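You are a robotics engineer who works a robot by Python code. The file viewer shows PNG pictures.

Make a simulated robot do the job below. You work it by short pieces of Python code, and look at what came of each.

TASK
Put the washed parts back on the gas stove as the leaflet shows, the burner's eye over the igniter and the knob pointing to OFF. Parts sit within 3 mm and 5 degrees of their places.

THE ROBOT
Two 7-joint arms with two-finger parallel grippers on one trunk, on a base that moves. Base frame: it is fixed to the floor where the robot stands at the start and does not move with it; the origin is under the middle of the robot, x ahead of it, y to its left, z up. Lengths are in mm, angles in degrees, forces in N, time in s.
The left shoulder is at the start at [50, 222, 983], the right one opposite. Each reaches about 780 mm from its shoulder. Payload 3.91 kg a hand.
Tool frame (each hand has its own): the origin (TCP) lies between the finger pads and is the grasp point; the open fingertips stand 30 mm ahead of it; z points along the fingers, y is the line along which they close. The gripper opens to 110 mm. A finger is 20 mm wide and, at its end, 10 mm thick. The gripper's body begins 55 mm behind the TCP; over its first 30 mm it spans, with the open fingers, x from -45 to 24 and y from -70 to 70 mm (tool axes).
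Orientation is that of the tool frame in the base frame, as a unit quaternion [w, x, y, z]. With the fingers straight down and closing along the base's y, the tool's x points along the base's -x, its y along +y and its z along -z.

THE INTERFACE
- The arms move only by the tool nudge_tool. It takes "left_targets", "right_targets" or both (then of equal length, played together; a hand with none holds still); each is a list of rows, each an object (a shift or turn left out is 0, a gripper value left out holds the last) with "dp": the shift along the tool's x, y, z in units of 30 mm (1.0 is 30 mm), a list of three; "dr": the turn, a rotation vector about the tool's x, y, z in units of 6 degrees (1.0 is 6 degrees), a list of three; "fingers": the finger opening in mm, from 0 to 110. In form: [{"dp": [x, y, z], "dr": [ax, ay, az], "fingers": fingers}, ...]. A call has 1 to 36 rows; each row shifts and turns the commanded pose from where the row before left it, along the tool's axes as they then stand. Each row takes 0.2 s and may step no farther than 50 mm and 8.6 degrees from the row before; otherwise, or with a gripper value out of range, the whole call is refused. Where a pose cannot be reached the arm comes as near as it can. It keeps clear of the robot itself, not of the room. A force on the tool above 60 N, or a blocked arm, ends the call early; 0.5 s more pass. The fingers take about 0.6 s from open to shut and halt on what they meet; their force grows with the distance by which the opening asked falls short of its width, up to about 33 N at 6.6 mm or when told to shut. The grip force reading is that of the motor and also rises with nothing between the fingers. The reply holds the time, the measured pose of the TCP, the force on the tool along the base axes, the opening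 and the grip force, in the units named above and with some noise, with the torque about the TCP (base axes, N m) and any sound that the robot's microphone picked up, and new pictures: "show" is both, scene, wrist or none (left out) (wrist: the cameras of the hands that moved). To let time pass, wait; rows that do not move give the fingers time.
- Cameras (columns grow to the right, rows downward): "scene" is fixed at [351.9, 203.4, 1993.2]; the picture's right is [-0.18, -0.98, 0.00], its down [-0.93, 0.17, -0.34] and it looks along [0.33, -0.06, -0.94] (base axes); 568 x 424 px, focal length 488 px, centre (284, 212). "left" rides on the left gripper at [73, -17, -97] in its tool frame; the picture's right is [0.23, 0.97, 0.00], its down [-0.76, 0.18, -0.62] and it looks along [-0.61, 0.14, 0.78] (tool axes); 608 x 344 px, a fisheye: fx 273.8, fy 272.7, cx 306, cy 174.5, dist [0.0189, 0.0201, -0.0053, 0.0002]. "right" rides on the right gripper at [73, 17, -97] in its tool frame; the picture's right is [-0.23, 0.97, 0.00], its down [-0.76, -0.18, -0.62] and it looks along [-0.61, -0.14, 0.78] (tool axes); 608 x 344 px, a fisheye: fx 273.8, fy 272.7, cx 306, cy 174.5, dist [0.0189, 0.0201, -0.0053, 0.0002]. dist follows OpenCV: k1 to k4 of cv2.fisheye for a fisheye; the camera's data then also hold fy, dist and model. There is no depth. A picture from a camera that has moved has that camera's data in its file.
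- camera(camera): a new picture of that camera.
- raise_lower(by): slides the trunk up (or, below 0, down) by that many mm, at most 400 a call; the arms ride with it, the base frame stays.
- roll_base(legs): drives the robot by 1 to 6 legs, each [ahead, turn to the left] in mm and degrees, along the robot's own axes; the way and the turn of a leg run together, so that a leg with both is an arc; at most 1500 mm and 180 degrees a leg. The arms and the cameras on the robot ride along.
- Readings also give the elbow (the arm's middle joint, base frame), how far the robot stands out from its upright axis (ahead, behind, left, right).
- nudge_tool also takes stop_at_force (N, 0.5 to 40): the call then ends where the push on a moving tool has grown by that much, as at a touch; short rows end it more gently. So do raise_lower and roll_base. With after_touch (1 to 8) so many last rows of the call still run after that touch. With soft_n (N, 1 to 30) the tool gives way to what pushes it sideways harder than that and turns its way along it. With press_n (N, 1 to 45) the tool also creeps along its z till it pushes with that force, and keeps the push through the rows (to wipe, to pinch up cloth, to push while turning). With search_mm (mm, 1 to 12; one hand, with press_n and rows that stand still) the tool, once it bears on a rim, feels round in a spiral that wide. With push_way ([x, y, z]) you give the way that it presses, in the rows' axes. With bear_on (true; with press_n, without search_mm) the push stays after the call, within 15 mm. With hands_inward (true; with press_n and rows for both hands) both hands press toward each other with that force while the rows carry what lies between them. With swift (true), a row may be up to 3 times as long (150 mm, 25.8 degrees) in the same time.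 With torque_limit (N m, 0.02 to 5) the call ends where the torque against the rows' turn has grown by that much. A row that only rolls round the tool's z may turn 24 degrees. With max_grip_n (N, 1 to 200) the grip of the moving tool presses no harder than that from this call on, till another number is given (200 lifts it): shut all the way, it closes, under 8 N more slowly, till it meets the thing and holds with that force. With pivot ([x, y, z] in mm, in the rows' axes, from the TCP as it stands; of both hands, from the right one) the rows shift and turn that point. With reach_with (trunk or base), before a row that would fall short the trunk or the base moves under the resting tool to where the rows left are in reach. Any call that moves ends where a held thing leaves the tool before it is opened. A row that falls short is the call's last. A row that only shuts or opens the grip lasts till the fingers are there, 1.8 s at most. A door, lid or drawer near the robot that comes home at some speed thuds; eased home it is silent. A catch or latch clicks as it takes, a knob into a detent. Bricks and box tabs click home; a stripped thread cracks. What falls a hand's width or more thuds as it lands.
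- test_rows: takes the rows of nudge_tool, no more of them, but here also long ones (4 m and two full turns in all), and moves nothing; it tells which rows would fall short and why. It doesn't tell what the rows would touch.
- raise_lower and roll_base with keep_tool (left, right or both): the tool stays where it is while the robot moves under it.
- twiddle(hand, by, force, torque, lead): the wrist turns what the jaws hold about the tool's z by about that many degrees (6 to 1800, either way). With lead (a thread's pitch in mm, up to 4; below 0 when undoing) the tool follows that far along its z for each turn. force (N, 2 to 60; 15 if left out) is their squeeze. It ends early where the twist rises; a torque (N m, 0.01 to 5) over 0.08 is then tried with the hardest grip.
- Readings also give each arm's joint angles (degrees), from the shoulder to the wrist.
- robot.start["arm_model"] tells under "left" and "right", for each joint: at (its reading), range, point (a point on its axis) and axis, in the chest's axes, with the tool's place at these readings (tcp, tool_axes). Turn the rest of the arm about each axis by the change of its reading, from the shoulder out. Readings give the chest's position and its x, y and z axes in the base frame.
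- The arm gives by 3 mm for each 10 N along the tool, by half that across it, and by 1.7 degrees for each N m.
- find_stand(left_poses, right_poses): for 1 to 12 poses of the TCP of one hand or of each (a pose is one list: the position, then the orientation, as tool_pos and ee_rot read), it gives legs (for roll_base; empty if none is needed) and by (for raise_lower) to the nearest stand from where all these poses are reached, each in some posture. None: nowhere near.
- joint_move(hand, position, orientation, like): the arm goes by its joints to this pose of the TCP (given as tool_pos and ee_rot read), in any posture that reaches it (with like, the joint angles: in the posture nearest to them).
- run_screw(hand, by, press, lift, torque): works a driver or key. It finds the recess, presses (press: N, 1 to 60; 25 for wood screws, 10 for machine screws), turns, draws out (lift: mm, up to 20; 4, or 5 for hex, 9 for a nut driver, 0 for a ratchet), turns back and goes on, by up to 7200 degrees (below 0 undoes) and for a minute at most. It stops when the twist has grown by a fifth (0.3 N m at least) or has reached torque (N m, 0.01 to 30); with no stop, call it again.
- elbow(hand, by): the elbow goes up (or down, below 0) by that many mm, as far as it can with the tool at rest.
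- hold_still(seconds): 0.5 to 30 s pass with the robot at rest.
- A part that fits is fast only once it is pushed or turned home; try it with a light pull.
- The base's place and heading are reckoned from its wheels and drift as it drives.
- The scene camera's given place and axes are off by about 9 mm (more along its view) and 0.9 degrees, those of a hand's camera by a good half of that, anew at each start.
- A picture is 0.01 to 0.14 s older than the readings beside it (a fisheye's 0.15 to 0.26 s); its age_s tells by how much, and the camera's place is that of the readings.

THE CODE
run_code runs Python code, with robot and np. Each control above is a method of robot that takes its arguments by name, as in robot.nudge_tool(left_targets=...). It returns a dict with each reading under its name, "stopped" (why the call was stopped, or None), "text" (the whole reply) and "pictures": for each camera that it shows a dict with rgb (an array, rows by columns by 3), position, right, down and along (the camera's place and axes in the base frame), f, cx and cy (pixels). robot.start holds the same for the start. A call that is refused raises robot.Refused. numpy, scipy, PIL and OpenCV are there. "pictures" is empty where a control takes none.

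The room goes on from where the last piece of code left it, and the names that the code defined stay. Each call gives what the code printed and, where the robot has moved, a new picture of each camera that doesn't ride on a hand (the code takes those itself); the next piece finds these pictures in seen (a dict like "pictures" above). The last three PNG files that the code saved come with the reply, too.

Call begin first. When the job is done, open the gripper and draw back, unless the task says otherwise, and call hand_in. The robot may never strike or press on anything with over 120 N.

Request:
begin()

```text
The code runs in /workdir/runs/start0.
time_s: 0.0
left_tool_pos: [475.1, 129.0, 1085.1]
left_ee_rot: [0.0, 0.0, 1.0, -0.001]
left_ft_force: [0.6, -0.6, -0.2]
left_ft_torque: [0.01, 0.0, -0.01]
left_opening: 109.9
left_grip_force: 0.0
left_joint angles: [124.5, 20.0, -89.9, 61.3, -65.7, 115.2, -133.1]
left_elbow: [281.7, 306.7, 1143.5]
right_tool_pos: [347.7, -205.3, 1090.7]
right_ee_rot: [0.001, 0.0, 1.0, 0.0]
right_ft_force: [-0.3, 1.3, 0.1]
right_ft_torque: [0.0, 0.01, 0.0]
right_opening: 110.1
right_grip_force: 0.0
right_joint angles: [136.9, 44.7, -92.5, 96.1, -51.2, 115.2, -120.4]
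right_elbow: [205.9, -419.5, 1147.5]
trunk travel left (down, up): [-225.0, 257.0]
robot x, y, heading: [-2.0, 2.2, 0.2]
stands out: [523.0, 293.0, 367.0, 481.0]
chest position: [-0.2, 0.3, 982.9]
chest axes: [[1.0, 0.0, 0.0], [0.0, 1.0, 0.0], [0.0, 0.0, 1.0]]
at 0 s; pictures: scene
```

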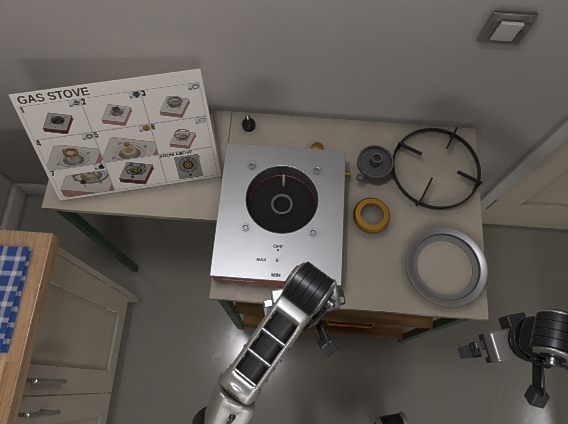

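```python
from PIL import Image
import cv2, json
print(robot.start.keys())
print(robot.start['arm_model'])
def save(p,name,s=2,crop=None):
    im=Image.fromarray(p['rgb'] if isinstance(p,dict) else p)
    if crop: im=im.crop(crop)
    im=im.resize((int(im.width*s),int(im.height*s)),Image.LANCZOS); im.save(name)
sc=robot.start['pictures']['scene']
print({k:v for k,v in sc.items() if k!='rgb'})
save(sc,'a.png',5,(0,55,240,215))
r=robot.camera(camera='left'); L=r['pictures']['left']; save(L,'b.png')
print({k:v for k,v in L.items() if k!='rgb'})
save(sc,'c.png',4,(200,100,500,330))
```

```text
dict_keys(['stopped', 'text', 'time_s', 'left_tool_pos', 'left_ee_rot', 'left_ft_force', 'left_ft_torque', 'left_opening', 'left_grip_force', 'left_joint angles', 'left_elbow', 'right_tool_pos', 'right_ee_rot', 'right_ft_force', 'right_ft_torque', 'right_opening', 'right_grip_force', 'right_joint angles', 'right_elbow', 'trunk travel left (down, up)', 'robot x, y, heading', 'stands out', 'chest position', 'chest axes', 'pictures', 'arm_model'])
{'left': {'at': [124.46, 19.96, -89.9, 61.32, -65.69, 115.16, -133.07], 'range': [[-66.0, 170.0], [-23.0, 147.0], [-147.0, 147.0], [2.0, 144.0], [-164.0, 164.0], [-115.0, 115.0], [-172.0, 172.0]], 'point': [[50.0, 157.8, 0.0], [50.0, 222.2, 0.0], [119.2, 252.7, 47.5], [286.2, 305.0, 162.2], [354.1, 259.1, 208.9], [475.1, 129.7, 292.3], [475.2, 129.7, 237.3]], 'axis': [[0.0, -1.0, 0.0], [-0.5658, 0.0, 0.8245], [-0.775, -0.3414, -0.5318], [0.5663, -0.0016, -0.8242], [-0.618, 0.6608, -0.4259], [0.7301, 0.6834, 0.0008], [-0.0011, 0.0001, 1.0]], 'slides': [False, False, False, False, False, False, False], 'tcp': [475.4, 129.7, 102.3], 'tool_axes': [[-1.0, -0.0007, -0.0011], [-0.0007, 1.0, -0.0001], [0.0011, -0.0001, -1.0]]}, 'right': {'at': [136.87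, 44.74, -92.51, 96.12, -51.22, 115.16, -120.4], 'range': [[-66.0, 170.0], [-23.0, 147.0], [-147.0, 147.0], [2.0, 144.0], [-164.0, 164.0], [-115.0, 115.0], [-172.0, 172.0]], 'point': [[50.0, -157.8, 0.0], [50.0, -222.2, 0.0], [93.4, -285.1, 46.3], [204.8, -417.5, 163.9], [257.7, -358.1, 214.4], [347.4, -205.2, 297.7], [347.4, -205.2, 242.7]], 'axis': [[0.0, -1.0, 0.0], [0.7298, 0.0, -0.6837], [0.4856, -0.7039, 0.5183], [-0.708, 0.0311, 0.7055], [0.4581, 0.7806, 0.4252], [-0.8625, 0.5061, 0.0], [0.0, 0.0, -1.0]], 'slides': [False, False, False, False, False, False, False], 'tcp': [347.4, -205.2, 107.7], 'tool_axes': [[-1.0, 0.0001, 0.0], [0.0001, 1.0, 0.0], [0.0, 0.0, -1.0]]}}
{'position': array([ 351.9,  203.4, 1993.2]), 'right': array([-0.1786, -0.9839,  0.    ]), 'down': array([-0.9259,  0.168 , -0.3384]), 'along': array([ 0.333 , -0.0604, -0.941 ]), 'f': 487.8, 'cx': 284.0, 'cy': 212.0, 'age_s': 0.016}
{'position': array([ 402. ,  113.6, 1183.3]), 'right': array([-2.295e-01,  9.733e-01, -5.000e-04]), 'down': array([0.7606, 0.1797, 0.6239]), 'along': array([ 0.6073,  0.1428, -0.7816]), 'f': 273.8, 'cx': 306.0, 'cy': 174.5, 'fy': 272.7, 'dist': array([ 0.0189,  0.0201, -0.0053,  0.0002]), 'model': 'fisheye', 'age_s': 0.231}
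at 0 s; pictures: a.png, b.png, c.png
```

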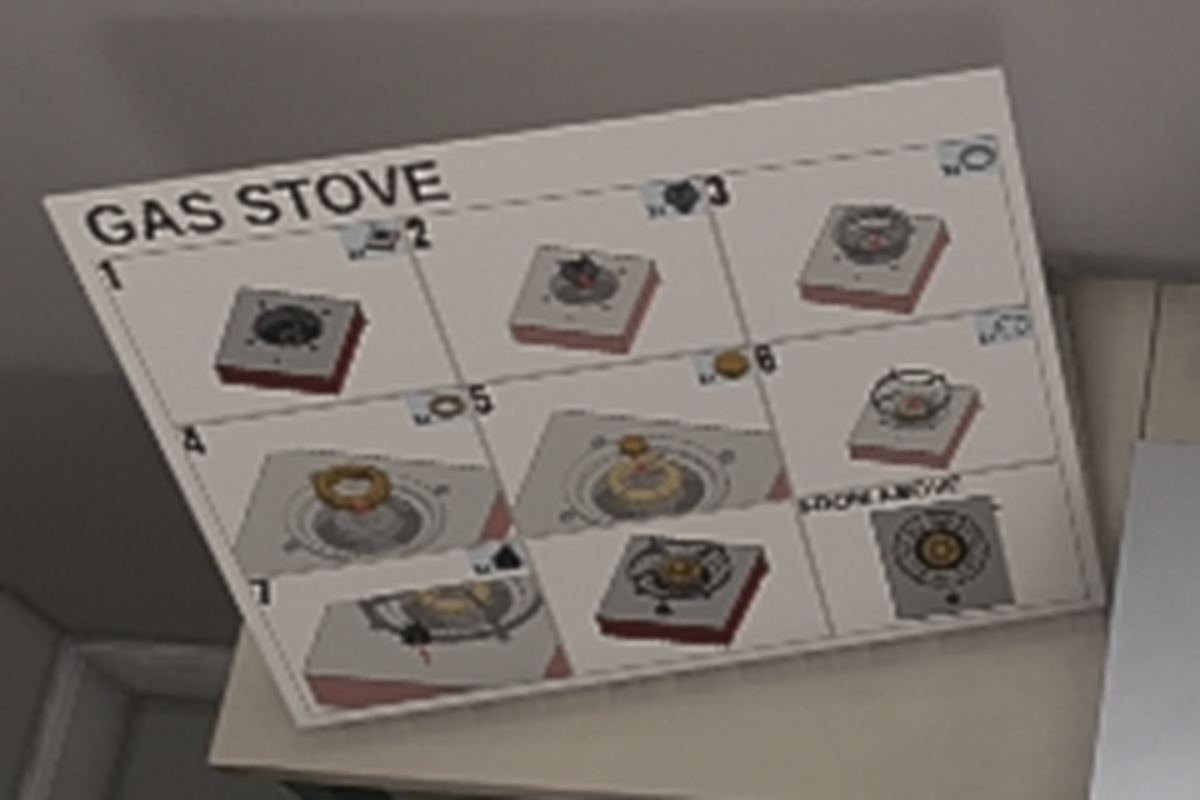

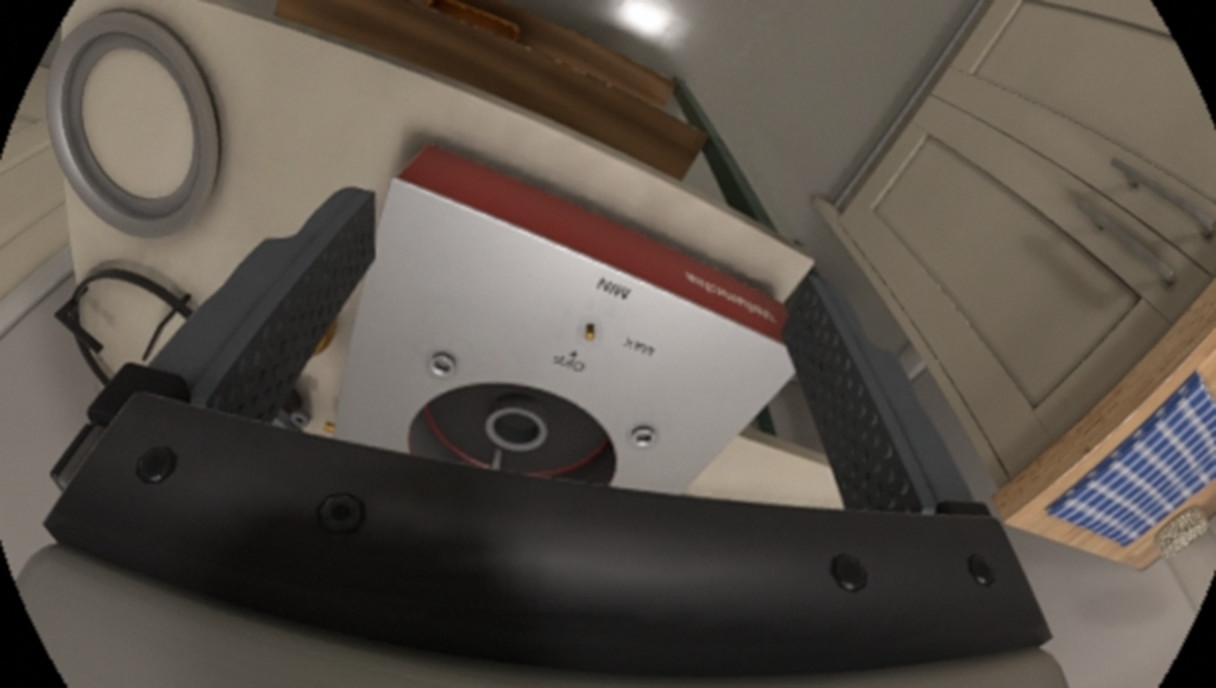

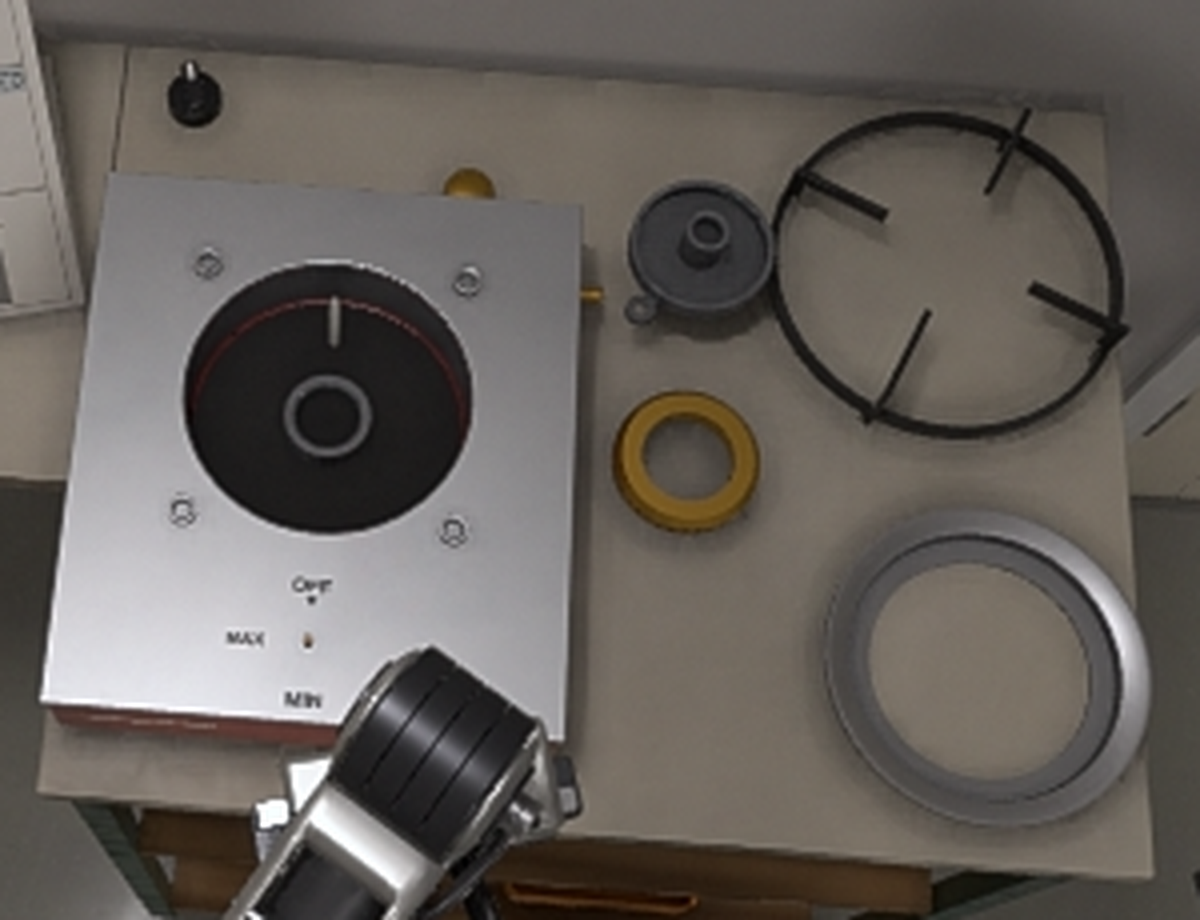

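```python
from scipy.spatial.transform import Rotation as Rot
from scipy.optimize import least_squares
np.set_printoptions(precision=2,suppress=True,linewidth=150)
def q2R(q): return Rot.from_quat([q[1],q[2],q[3],q[0]]).as_matrix()
def R2q(R):
    q=Rot.from_matrix(R).as_quat(); return [float(q[3]),float(q[0]),float(q[1]),float(q[2])]
def ray(p,u,v):
    if p.get('model')=='fisheye':
        K=np.array([[p['f'],0,p['cx']],[0,p['fy'],p['cy']],[0,0,1.]])
        xd=(u-p['cx'])/p['f']; yd=(v-p['cy'])/p['fy']; td=np.hypot(xd,yd); k=p['dist']; t=td
        for i in range(20):
            t=td/(1+k[0]*t**2+k[1]*t**4+k[2]*t**6+k[3]*t**8)
        s=np.sin(t)/max(td,1e-9); d=np.array([xd*s,yd*s,np.cos(t)])
    else:
        d=np.array([(u-p['cx'])/p['f'],(v-p['cy'])/p['f'],1.])
    w=d[0]*p['right']+d[1]*p['down']+d[2]*p['along']
    return np.array(p['position'],float),w/np.linalg.norm(w)
def proj(p,X):
    X=np.asarray(X,float)-p['position']
    x=X@p['right'];y=X@p['down'];z=X@p['along']
    if p.get('model')=='fisheye':
        r=np.hypot(x,y); t=np.arctan2(r,z); k=p['dist']
        td=t*(1+k[0]*t**2+k[1]*t**4+k[2]*t**6+k[3]*t**8); s=td/np.maximum(r,1e-9)
        return np.stack([p['cx']+p['f']*x*s,p['cy']+p['fy']*y*s],-1)
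    return np.stack([p['cx']+p['f']*x/z,p['cy']+p['f']*y/z],-1)
def onz(p,u,v,z):
    o,d=ray(p,u,v); return o+d*(z-o[2])/d[2]
def tri(obs):
    A=np.zeros((3,3));b=np.zeros(3)
    for p,u,v in obs:
        o,d=ray(p,u,v); M=np.eye(3)-np.outer(d,d); A+=M;b+=M@o
    X=np.linalg.solve(A,b)
    return X,[float(np.linalg.norm(np.cross(X-ray(p,u,v)[0],ray(p,u,v)[1]))) for p,u,v in obs]
S=lambda x,y:(sc,200+x/4-0.5,100+y/4-0.5)
print('stem',tri([S(308,640),(L,590/2,330/2)]))
print('sock FL',tri([S(182,511),(L,644/2,436/2)]))
print('sock FR',tri([S(453,530),(L,442/2,363/2)]))
print('corner FL',tri([S(42,700),(L,790/2,345/2)]))
print('corner FR',tri([S(563,742),(L,394/2,179/2)]))
print('table corner',tri([S(38,792),(L,813/2,262/2)]))
print('tube',tri([S(328,415),(L,516/2,429/2)]))
print('tray',tri([S(981,670),(L,137/2,122/2)]))
r=robot.camera(camera='right'); Rr=r['pictures']['right']; save(Rr,'b.png')
```

```text
stem (array([642.41, 161.59, 851.74]), [8.31925599510433, 8.319255995104301])
sock FL (array([731.39, 225.51, 866.94]), [6.29366515432642, 6.293665154326389])
sock FR (array([682.27,  60.8 , 878.71]), [12.542577741425069, 12.542577741425116])
corner FL (array([642.66, 333.05, 818.27]), [3.2871704723426154, 3.287170472342838])
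corner FR (array([535.27,  29.32, 904.8 ]), [13.152943294396124, 13.152943294396248])
table corner (array([597.39, 354.61, 744.51]), [2.127722338128117, 2.12772233812809])
tube (array([788.04, 121.26, 832.78]), [9.702292444823412, 9.702292444823394])
tray (array([ 543.51, -230.61,  838.36]), [9.002609712935534, 9.002609712935653])
at 0 s; pictures: b.png
```

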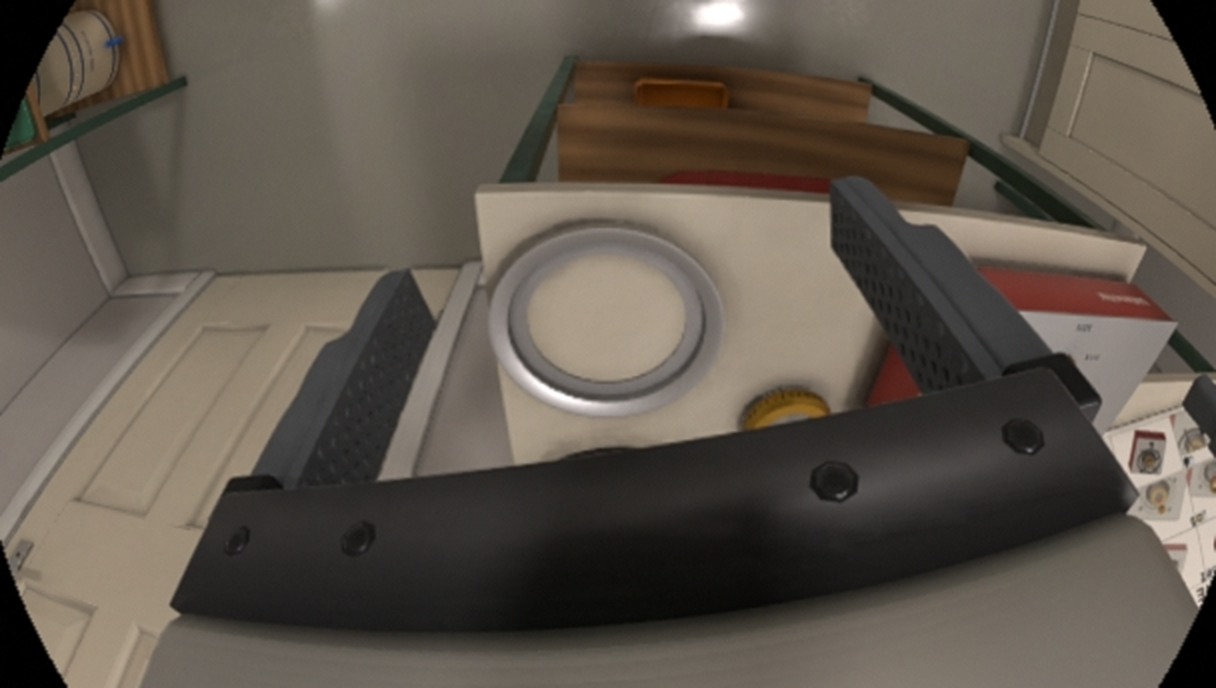

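```python
print('tray',tri([(Rr,607/2,316/2),(L,137/2,122/2)]), tri([(Rr,607/2,316/2),S(981,670)]))
print('corner FL',tri([(Rr,1175/2,322/2),(L,790/2,345/2)]),tri([(Rr,1175/2,322/2),S(42,700)]))
print('table corner',tri([(Rr,1145/2,242/2),(L,813/2,262/2)]),tri([(Rr,1145/2,242/2),S(38,792)]))
print('table corner R',tri([(Rr,476/2,193/2),S(1152,876)]))
for n,(u,v) in dict(knob=(195,100),cap=(468,190),burner=(700,245),ring=(686,460),grate=(947,275),tray=(981,670),tBR=(1105,115),tBL=(128,48),tFL=(38,792),tFR=(1152,876)).items():
    print(n,onz(*S(u,v),780))
for n,(u,v) in dict(FL=(42,700),FR=(563,742),BL=(110,175),BR=(582,207),c=(328,398),stem=(308,640)).items():
    print(n,onz(*S(u,v),860))
for (u,v) in [(300/5,55+725/5),(1103/5,55+603/5)]: print(onz(sc,u,v,780))
for (u,v) in [(45/5,55+197/5),(1002/5,55+68/5)]: print(onz(sc,u,v,1000),onz(sc,u,v,1100))
```

```text
tray (array([ 537.97, -254.05,  811.25]), [7.341218752534512, 7.341218752534601]) (array([ 566.93, -259.98,  755.35]), [1.0673119458857578, 1.0673119458857592])
corner FL (array([582.43, 278.48, 907.3 ]), [3.233323328773571, 3.2333233287737095]) (array([621.06, 331.67, 873.81]), [6.00026358826208, 6.000263588262417])
table corner (array([562.94, 323.31, 805.37]), [5.653820986008514, 5.653820986008476]) (array([583.35, 352.65, 782.08]), [9.123758930464676, 9.123758930464517])
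table corner R (array([ 423.75, -345.31,  723.75]), [5.317622758747393, 5.317622758747517])
knob [1057.76  178.    780.  ]
cap [953.79   2.53 780.  ]
burner [ 884.03 -145.76  780.  ]
ring [733.34 -99.05 780.  ]
grate [ 831.9  -306.26  780.  ]
tray [ 562.22 -249.7   780.  ]
tBR [ 931.44 -450.68  780.  ]
tBL [1107.97  218.55  780.  ]
tFL [592.25 349.33 780.  ]
tFR [ 419.25 -315.63  780.  ]
FL [629.87 330.48 860.  ]
FR [550.56  33.46 860.  ]
BL [966.34 242.59 860.  ]
BR [888.93 -54.24 860.  ]
c [787.91 130.65 860.  ]
stem [637.64 169.76 860.  ]
[921.37 707.16 780.  ]
[915.35 276.19 780.  ]
[1111.06  727.82 1000.  ] [1034.63  675.01 1100.  ]
[1102.3   272.84 1000.  ] [1026.74  265.85 1100.  ]
at 0 s; pictures: none, as the robot has not moved
```

```python
def Rdown(yaw=0,tilt=0,roll=0):
    # yaw: heading of the tool (deg); tilt: fingers lean forward along heading; roll: about tool z
    R0=np.diag([-1.,1,-1])
    return Rot.from_euler('z',yaw,degrees=True).as_matrix()@Rot.from_euler('y',-tilt,degrees=True).as_matrix()@R0@Rot.from_euler('z',roll,degrees=True).as_matrix()
def pose(p,R): return [float(x) for x in p]+R2q(R)
for n,p,t in [('stove',(788,130,880),0),('knob',(1058,178,810),0),('knob',(1058,178,810),30),('knob',(1058,178,810),45),('cap',(954,3,800),0),('burner',(884,-145,820),0),('grate',(832,-306,800),0)]:
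    for h in ['left','right']:
        try:
            r=robot.find_stand(**{h+'_poses':[pose(p,Rdown(-15,t))]})
            print(n,t,h,r['text'])
        except Exception as e: print(n,h,e)
```

```text
stove 0 left legs: [[150.0, 0.0], [0.0, -60.0]]
by: 0.0
stove 0 right legs: [[0.0, 45.0], [318.2, 0.0], [0.0, -30.0]]
by: 100.0
knob 0 left legs: None
by: None
knob 0 right legs: None
by: None
knob 30 left legs: [[0.0, 56.3], [540.8, 0.0], [0.0, -146.3]]
by: 0.0
knob 30 right legs: [[0.0, 56.3], [540.8, 0.0], [0.0, 3.7]]
by: 0.0
knob 45 left legs: [[0.0, 45.0], [318.2, 0.0], [0.0, -105.0]]
by: 0.0
knob 45 right legs: [[0.0, 56.3], [540.8, 0.0], [0.0, -26.3]]
by: 0.0
cap 0 left legs: [[0.0, 45.0], [318.2, 0.0], [0.0, -135.0]]
by: 0.0
cap 0 right legs: [[0.0, 45.0], [318.2, 0.0], [0.0, 15.0]]
by: 0.0
burner 0 left legs: [[0.0, -52.1], [855.1, 0.0], [0.0, 52.1]]
by: 0.0
burner 0 right legs: [[0.0, -26.6], [167.7, 0.0], [0.0, 86.6]]
by: 0.0
grate 0 left legs: [[0.0, -60.9], [772.2, 0.0], [0.0, 60.9]]
by: 0.0
grate 0 right legs: [[0.0, -26.6], [167.7, 0.0], [0.0, 86.6]]
by: 0.0
at 0 s; pictures: scene
```

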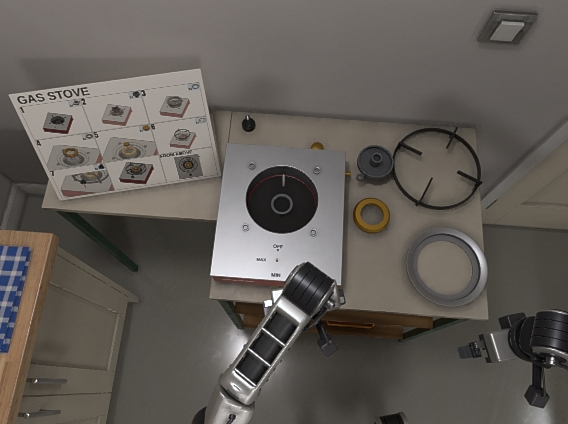

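```python
ST={}
def upd(r):
    for k,v in r.items():
        if k not in('pictures','text'): ST[k]=v
    return r
upd(robot.start)
def cur(h): return np.array(ST[h+'_tool_pos'],float),q2R(ST[h+'_ee_rot'])
def rows_to(p0,R0,p1,R1,step=40,astep=7,fingers=None,nmin=1):
    p1=np.asarray(p1,float)
    rv=Rot.from_matrix(R0.T@R1).as_rotvec(); ang=np.degrees(np.linalg.norm(rv))
    n=max(nmin,int(np.ceil(np.linalg.norm(p1-p0)/step)),int(np.ceil(ang/astep)))
    rows=[];R=R0.copy()
    for i in range(n):
        row={'dp':[float(x) for x in R.T@(p1-p0)/n/30],'dr':[float(x) for x in np.degrees(rv)/n/6]}
        if fingers is not None: row['fingers']=float(fingers)
        rows.append(row); R=R@Rot.from_rotvec(rv/n).as_matrix()
    return rows
def status(h,r=None):
    p,R=cur(h)
    print(h,'t',ST.get('time_s'),'pos',p,'z',R[:,2],'x',R[:,0],'F',ST[h+'_ft_force'],'T',ST[h+'_ft_torque'],'open',ST[h+'_opening'],'grip',ST[h+'_grip_force'],'q',ST[h+'_joint angles'], 'STOP:'+str(r['stopped']) if r and r.get('stopped') else '')
def extra(r):
    keys=[k for k in r.keys()]
    for l in r['text'].split('\n'):
        if l.split(':')[0] not in keys and l.strip(): print('   >>',l)
def go(h,p,R=None,step=40,astep=7,fingers=None,quiet=False,nmin=1,**kw):
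    p0,R0=cur(h)
    if R is None: R=R0
    rows=rows_to(p0,R0,p,R,step,astep,fingers,nmin)
    for i in range(0,len(rows),36):
        r=upd(robot.nudge_tool(**{h+'_targets':rows[i:i+36]},**kw))
        extra(r)
        if r['stopped']: break
    if not quiet or r['stopped']: status(h,r)
    return r
def test(h,p,R,step=40,astep=7):
    p0,R0=cur(h); rows=rows_to(p0,R0,p,R,step,astep)
    if len(rows)>36: rows=rows_to(p0,R0,p,R,1e9,1e9,nmin=36)
    r=robot.test_rows(**{h+'_targets':rows}); print(r['text']); return r
PICS={}
def snap(h,name,s=2,wait=0.5):
    if wait: upd(robot.hold_still(seconds=wait))
    r=robot.camera(camera=h); upd(r); p=dict(r['pictures'][h])
    if h!='scene':
        p['tp'],p['tR']=cur(h)
    p['hand']=h
    PICS[name]=p; 
    if s: save(p,name+'.png',s)
    return p
test('right',(400,-205,1090),Rdown(0,-40))
```

```text
right hand would fall short: row 4, 5, 6 (row 4: joint 3, 6 at its end (1 is at the shoulder); short by 3.0 mm and 2.0 degrees; the last pose is in reach with the trunk moved by 100.0 mm; with reach_with the robot looks for a place from which the rows are in reach)
at 0 s; pictures: scene
```

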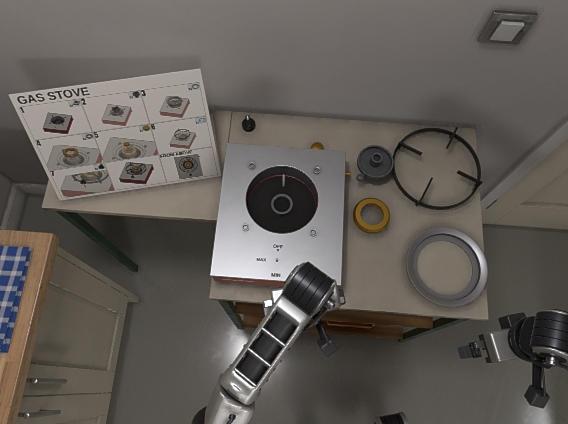

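```python
AM=robot.start['arm_model']
def fk(h,q,all_=False):
    m=AM[h]; T=np.eye(4); pts=[]
    for i in range(7):
        a=np.array(m['axis'][i]);a=a/np.linalg.norm(a); p=np.array(m['point'][i])
        pts.append(T[:3,:3]@p+T[:3,3])
        R=Rot.from_rotvec(a*np.radians(q[i]-m['at'][i])).as_matrix()
        Ti=np.eye(4);Ti[:3,:3]=R;Ti[:3,3]=p-R@p; T=T@Ti
    p=T[:3,:3]@np.array(m['tcp'])+T[:3,3]; R=T[:3,:3]@np.array(m['tool_axes']).T
    return (p,R,np.array(pts)) if all_ else (p,R)
print(fk('left',ST['left_joint angles']))
def ik(h,p,R,chest=None,CR=None,q0=None,n=8,margin=3):
    if chest is None: chest=np.array(ST['chest position'])
    if CR is None: CR=np.array(ST['chest axes']).T
    pl=CR.T@(np.asarray(p,float)-chest); Rl=CR.T@R
    rg=np.array(AM[h]['range']); lo=rg[:,0]+margin; hi=rg[:,1]-margin
    mid=(lo+hi)/2
    def f(q):
        a,b=fk(h,q); return np.r_[a-pl,200*Rot.from_matrix(Rl.T@b).as_rotvec(),0.3*((q-mid)/(hi-lo)*2)**3]
    out=[]; rng=np.random.default_rng(0)
    for i in range(n):
        s=np.clip(q0 if (i==0 and q0 is not None) else (ST[h+'_joint angles'] if i==0 else rng.uniform(lo,hi)),lo+.1,hi-.1)
        r=least_squares(f,s,bounds=(lo,hi),max_nfev=60)
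        out.append((float(np.linalg.norm(r.fun[:6])),r.x))
    return out
test('right',(347,-205,1090),Rdown(0,0,-150))
test('right',(347,-205,1090),Rdown(0,0,150))
```

```text
(array([475.36, 130.15, 102.67]), array([[-1., -0.,  0.],
       [-0.,  1., -0.],
       [-0., -0., -1.]]))
right hand would fall short: row 9, 10, 11, 12, 13, 14, 15, 16, 17, 18, 19, 20, 21, 22 (row 9: joint 6, 7 at its end (1 is at the shoulder); short by 1.0 mm and 7.0 degrees; another posture of the arm reaches the last pose; with reach_with the robot looks for a place from which the rows are in reach)
every row is in reach
at 0 s; pictures: scene
```

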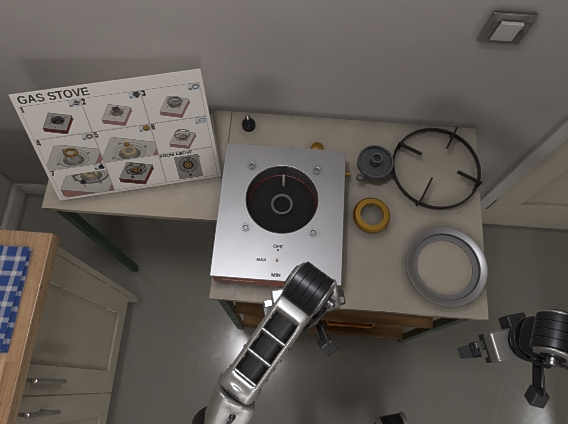

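```python
go('right',(347,-205,1090),Rdown(0,0,75)); snap('right','r1')
go('right',(347,-205,1090),Rdown(0,0,165)); snap('right','r2')
```

```text
right t 2.6 pos [ 348.  -204.8 1090.3] z [-0.  0. -1.] x [-0.25  0.97  0.  ] F [-0.5, 0.0, 0.2] T [-0.02, 0.04, 0.0] open 110.1 grip 0.0 q [152.4, 41.8, -114.2, 95.9, -43.6, 106.3, -53.8] 
right t 6.1 pos [ 344.5 -204.7 1090.6] z [ 0.  0. -1.] x [0.97 0.26 0.  ] F [-0.7, 0.3, -0.5] T [0.01, 0.0, 0.01] open 110.1 grip 0.0 q [155.9, 41.4, -118.5, 97.0, -42.0, 104.2, 34.4]
at 7 s; pictures: scene, r1.png, r2.png
```

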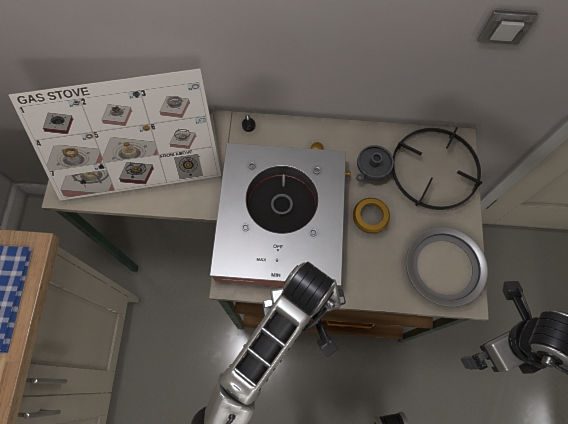

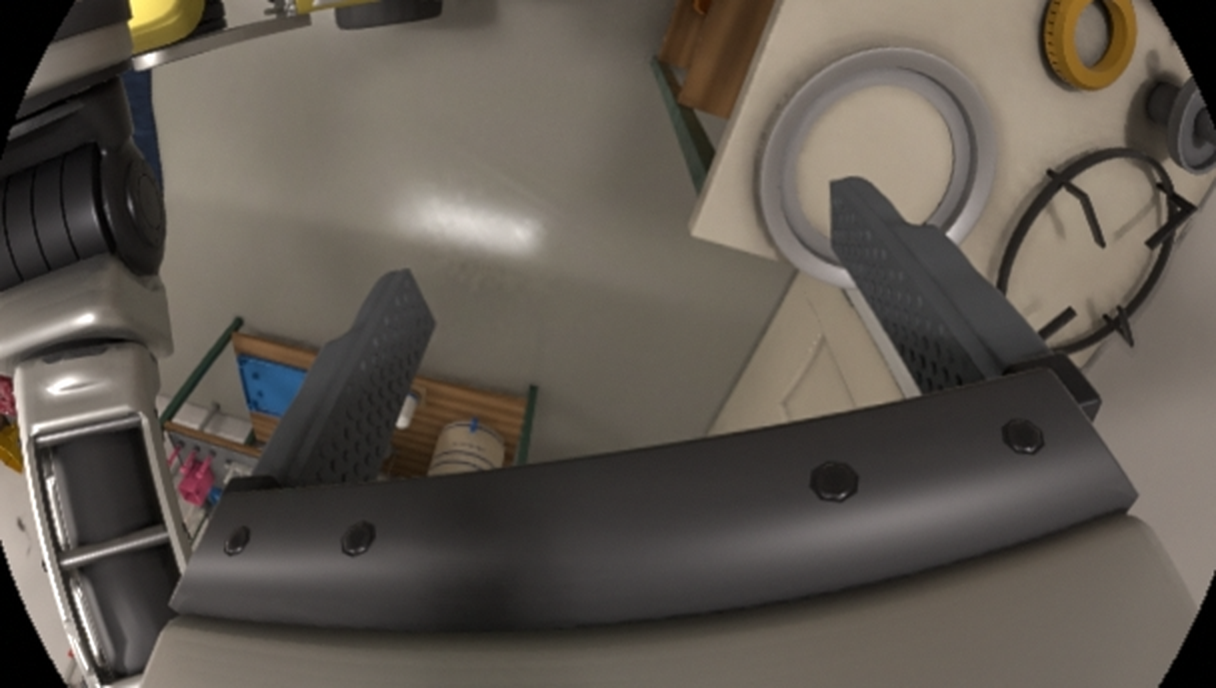

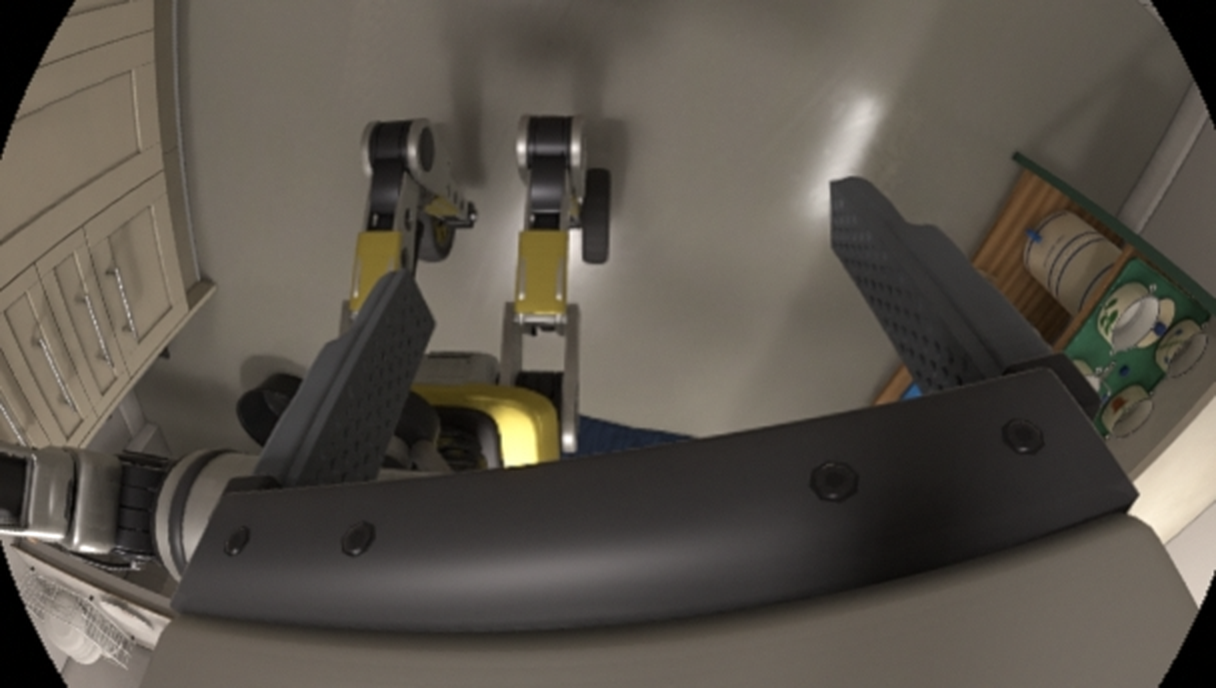

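```python
r2=PICS['r2']
print(tri([(r2,550/2,117/2),(sc,391,415)]))
for z in (200,300,400): print(onz(r2,550/2,117/2,z),onz(r2,397/2,121/2,z))
print(onz(r2,597/2,215/2,100),onz(r2,432/2,225/2,100))
for i in range(4):
    r=upd(robot.hold_still(seconds=0.5)); print(ST['right_tool_pos'],ST['left_tool_pos'],ST['chest position'],ST['robot x, y, heading'],ST['stands out'])
print(r['text'])
# room outline
for n,(u,v,z) in dict(counter=(57,234,900),counter2=(20,424,900),cab_floor=(138,298,0),cab_floor2=(105,424,0),side_tbl=(43,207,780),leg=(240,326,0),legR=(405,338,0),shelf=(240,312,500)).items(): print(n,onz(sc,u,v,z))
```

```text
(array([ 210.88, -110.26,  356.47]), [2.977789059065363, 2.977789059065317])
[168.6  -94.76 200.  ] [169.63 197.25 200.  ]
[ 193.91 -105.56  300.  ] [194.83 156.91 300.  ]
[ 219.21 -116.35  400.  ] [220.03 116.56 400.  ]
[ -73.47 -182.41  100.  ] [-100.83  188.87  100.  ]
[344.8, -204.7, 1090.4] [475.1, 129.1, 1085.1] [0.8, -0.3, 983.5] [-2.0, 2.2, 0.2] [523.0, 293.0, 368.0, 478.0]
[344.8, -204.7, 1090.4] [475.1, 129.0, 1085.1] [0.8, -0.3, 983.5] [-2.0, 2.2, 0.2] [523.0, 293.0, 368.0, 478.0]
[344.8, -204.7, 1090.4] [475.1, 129.0, 1085.1] [0.8, -0.3, 983.5] [-2.0, 2.2, 0.2] [523.0, 293.0, 368.0, 478.0]
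[344.8, -204.7, 1090.4] [475.1, 129.0, 1085.1] [0.8, -0.3, 983.5] [-2.0, 2.2, 0.2] [523.0, 293.0, 368.0, 478.0]
time_s: 8.7
left_tool_pos: [475.1, 129.0, 1085.1]
left_ee_rot: [0.0, 0.0, 1.0, -0.001]
left_ft_force: [0.0, -0.3, -0.3]
left_mean force: [0.15, -0.11, -0.11]
left_ft_torque: [0.0, -0.01, -0.01]
left_opening: 109.9
left_grip_force: 0.0
left_joint angles: [124.4, 20.0, -89.9, 61.5, -65.7, 115.1, -133.0]
left_elbow: [284.0, 307.0, 1146.2]
right_tool_pos: [344.8, -204.7, 1090.4]
right_ee_rot: [-0.001, 0.991, 0.131, 0.002]
right_ft_force: [-0.4, 0.0, 0.1]
right_mean force: [0.2, 0.0, -0.38]
right_ft_torque: [-0.01, 0.0, -0.04]
right_opening: 110.1
right_grip_force: 0.1
right_joint angles: [155.9, 41.4, -118.6, 96.9, -42.0, 104.2, 34.2]
right_elbow: [155.4, -409.0, 1191.8]
trunk travel left (down, up): [-225.0, 257.0]
robot x, y, heading: [-2.0, 2.2, 0.2]
stands out: [523.0, 293.0, 368.0, 478.0]
chest position: [0.8, -0.3, 983.5]
chest axes: [[1.0, 0.0, 0.0], [0.0, 1.0, 0.0], [0.0, 0.0, 1.0]]
counter [779.86 666.44 900.  ]
counter2 [379.29 751.08 900.  ]
cab_floor [796.52 728.67   0.  ]
cab_floor2 [344.82 887.89   0.  ]
side_tbl [909.28 752.04 780.  ]
leg [611.24 335.51   0.  ]
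legR [ 447.91 -302.58    0.  ]
shelf [587.32 296.19 500.  ]
at 9 s; pictures: scene
```

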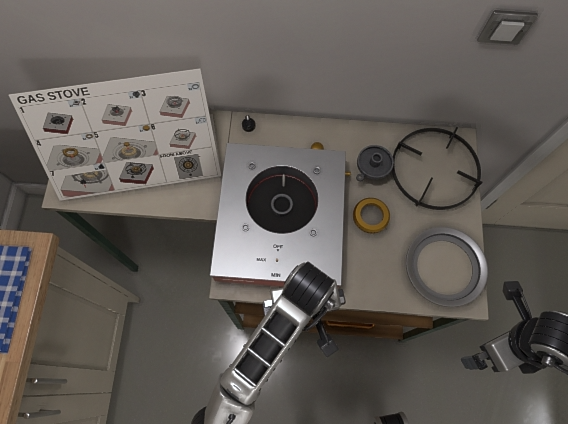

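```python
print('counter corner',tri([(L,993/2,500/2),(sc,57,234)]),tri([(L,1143/2,568/2),(sc,57,234)]))
go('right',(347,-205,1090),Rdown(0,0,0))
r=upd(robot.raise_lower(by=60)); print(r['stopped'],ST['chest position'],ST['stands out'])
r=upd(robot.roll_base(legs=[[0,40],[310,0],[0,-55]])); print(r['text'])
```

```text
counter corner (array([786.58, 686.43, 862.  ]), [8.941375252119972, 8.94137525211962]) (array([ 664.67,  604.84, 1074.  ]), [47.21960418143212, 47.21960418143215])
right t 13.9 pos [ 346.5 -205.7 1089.1] z [ 0. -0. -1.] x [-1. -0. -0.] F [0.2, -1.2, -0.1] T [-0.01, 0.01, -0.02] open 110.1 grip 0.1 q [143.0, 44.4, -100.9, 96.3, -48.6, 111.7, -123.7] 
None [0.1, -0.1, 1039.5] [523.0, 293.0, 367.0, 483.0]
time_s: 21.7
left_tool_pos: [741.0, 172.5, 1145.0]
left_ee_rot: [0.001, 0.152, 0.988, 0.0]
left_ft_force: [0.1, -0.2, -0.7]
left_ft_torque: [0.0, -0.02, 0.0]
left_opening: 109.9
left_grip_force: 0.0
left_joint angles: [124.7, 19.9, -90.0, 61.0, -65.6, 115.3, -133.2]
left_elbow: [615.0, 394.7, 1202.5]
right_tool_pos: [517.2, -109.2, 1149.8]
right_ee_rot: [0.001, 0.154, 0.988, 0.0]
right_ft_force: [-0.4, 0.8, 0.4]
right_ft_torque: [0.0, 0.03, 0.02]
right_opening: 110.1
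right_grip_force: 0.3
right_joint angles: [142.9, 44.3, -100.6, 96.0, -48.7, 111.9, -123.5]
right_elbow: [303.4, -264.2, 1221.2]
trunk travel left (down, up): [-283.0, 199.0]
robot x, y, heading: [250.8, 187.9, -17.2]
stands out: [523.0, 293.0, 367.0, 483.0]
chest position: [248.4, 190.6, 1040.4]
chest axes: [[0.9532, -0.3024, 0.0], [0.3024, 0.9532, -0.0001], [0.0, 0.0001, 1.0]]
at 22 s; pictures: scene
```

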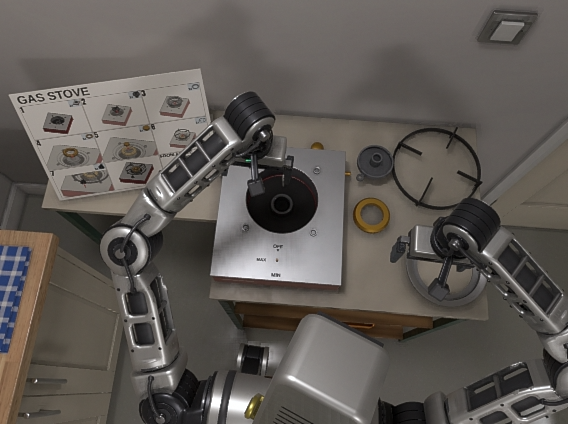

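```python
snap('left','l1',s=0); snap('right','r3',s=0)
test('left',(830,480,1010),Rdown(0,42))
go('left',(830,480,1010),Rdown(0,42)); p=snap('left','l2',s=0)
save(p['rgb'][::-1,::-1].copy(),'a.png',2.5)
save(PICS['l1'],'b.png'); save(PICS['r3'],'c.png')
```

```text
every row is in reach
left t 25.0 pos [ 832.3  480.7 1013.9] z [ 0.67 -0.   -0.74] x [-0.74  0.   -0.67] F [0.0, -0.1, 0.0] T [0.02, 0.0, 0.03] open 109.9 grip 0.0 q [124.7, 84.3, -104.8, 109.1, -108.5, 76.1, -137.5]
at 25 s; pictures: scene, a.png, b.png, c.png
```

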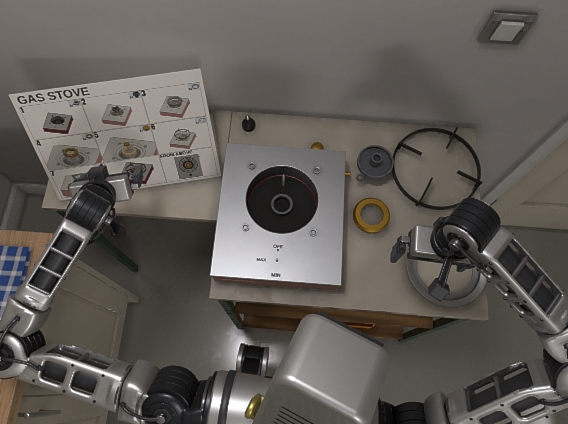

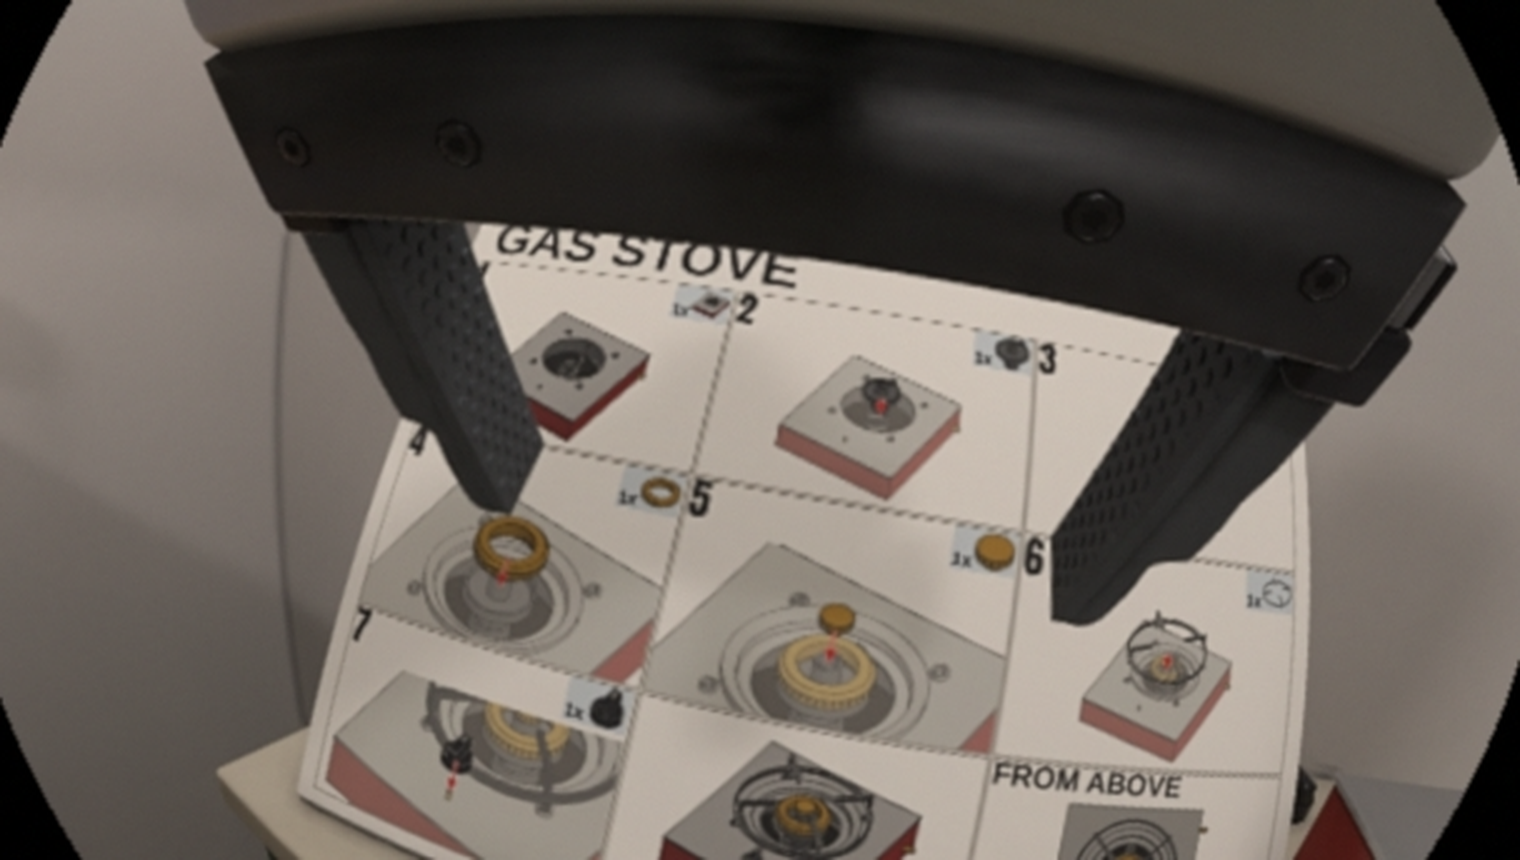

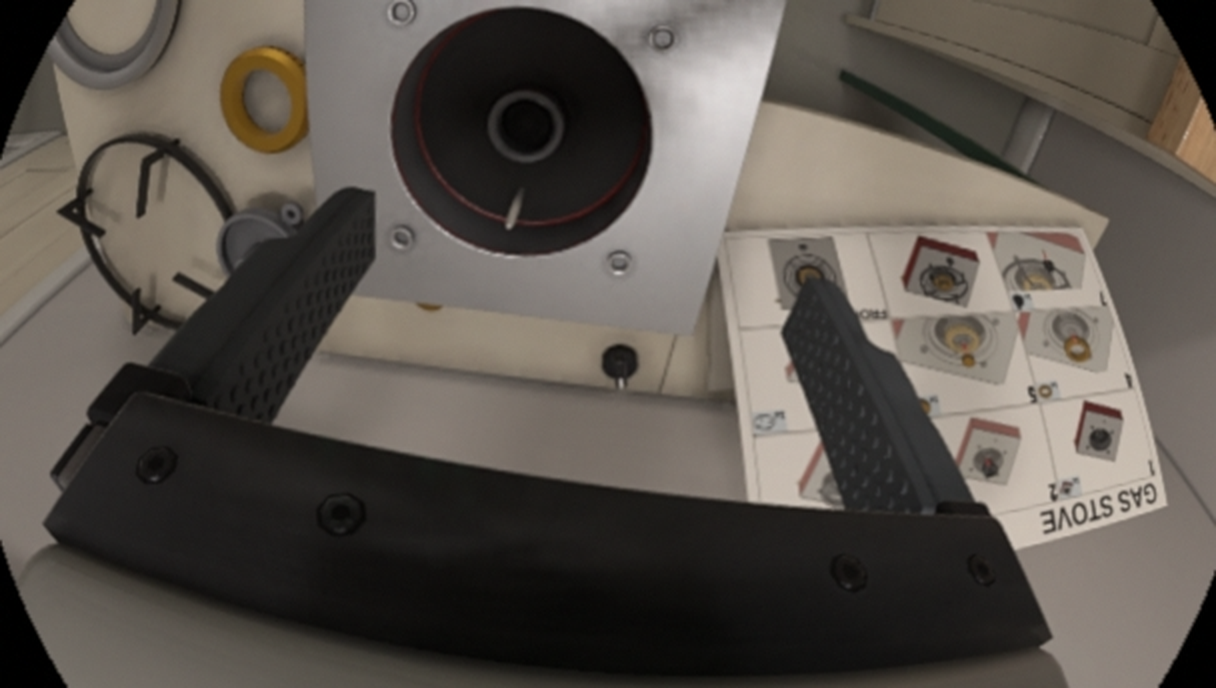

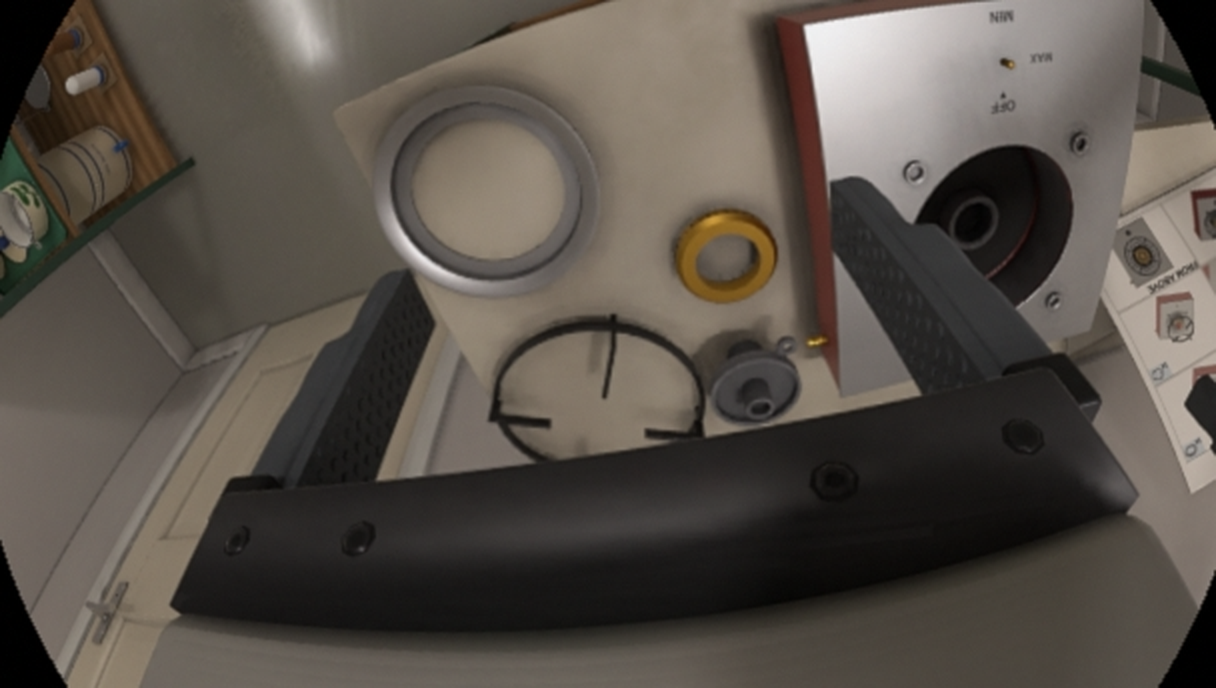

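```python
print(ST['left_elbow'])
def flip(p): return p['rgb'][::-1,::-1].copy()
go('left',(870,390,1030),Rdown(0,42)); p=snap('left','l3',s=0); save(flip(p),'a.png',3,(120,80,520,344)); print(ST['left_elbow'])
go('left',(880,400,940),Rdown(0,25)); p=snap('left','l4',s=0); save(flip(p),'b.png',3,(80,80,520,344)); print(ST['left_elbow'])
```

```text
[490.5, 655.3, 1064.5]
left t 26.5 pos [ 869.6  387.1 1029.6] z [ 0.67  0.   -0.74] x [-0.74 -0.   -0.67] F [-0.7, -0.3, -0.1] T [0.02, -0.01, 0.01] open 109.9 grip 0.0 q [122.7, 65.7, -106.3, 102.0, -108.1, 75.5, -125.2] 
[555.4, 602.9, 1112.2]
left t 28.0 pos [876.6 398.3 938.8] z [ 0.42 -0.   -0.91] x [-0.91 -0.   -0.42] F [0.7, -0.2, -0.5] T [0.0, 0.02, 0.01] open 109.9 grip 0.1 q [114.5, 62.3, -110.5, 91.2, -96.8, 73.6, -132.8] 
[573.0, 586.5, 1098.4]
at 28 s; pictures: scene, a.png, b.png
```

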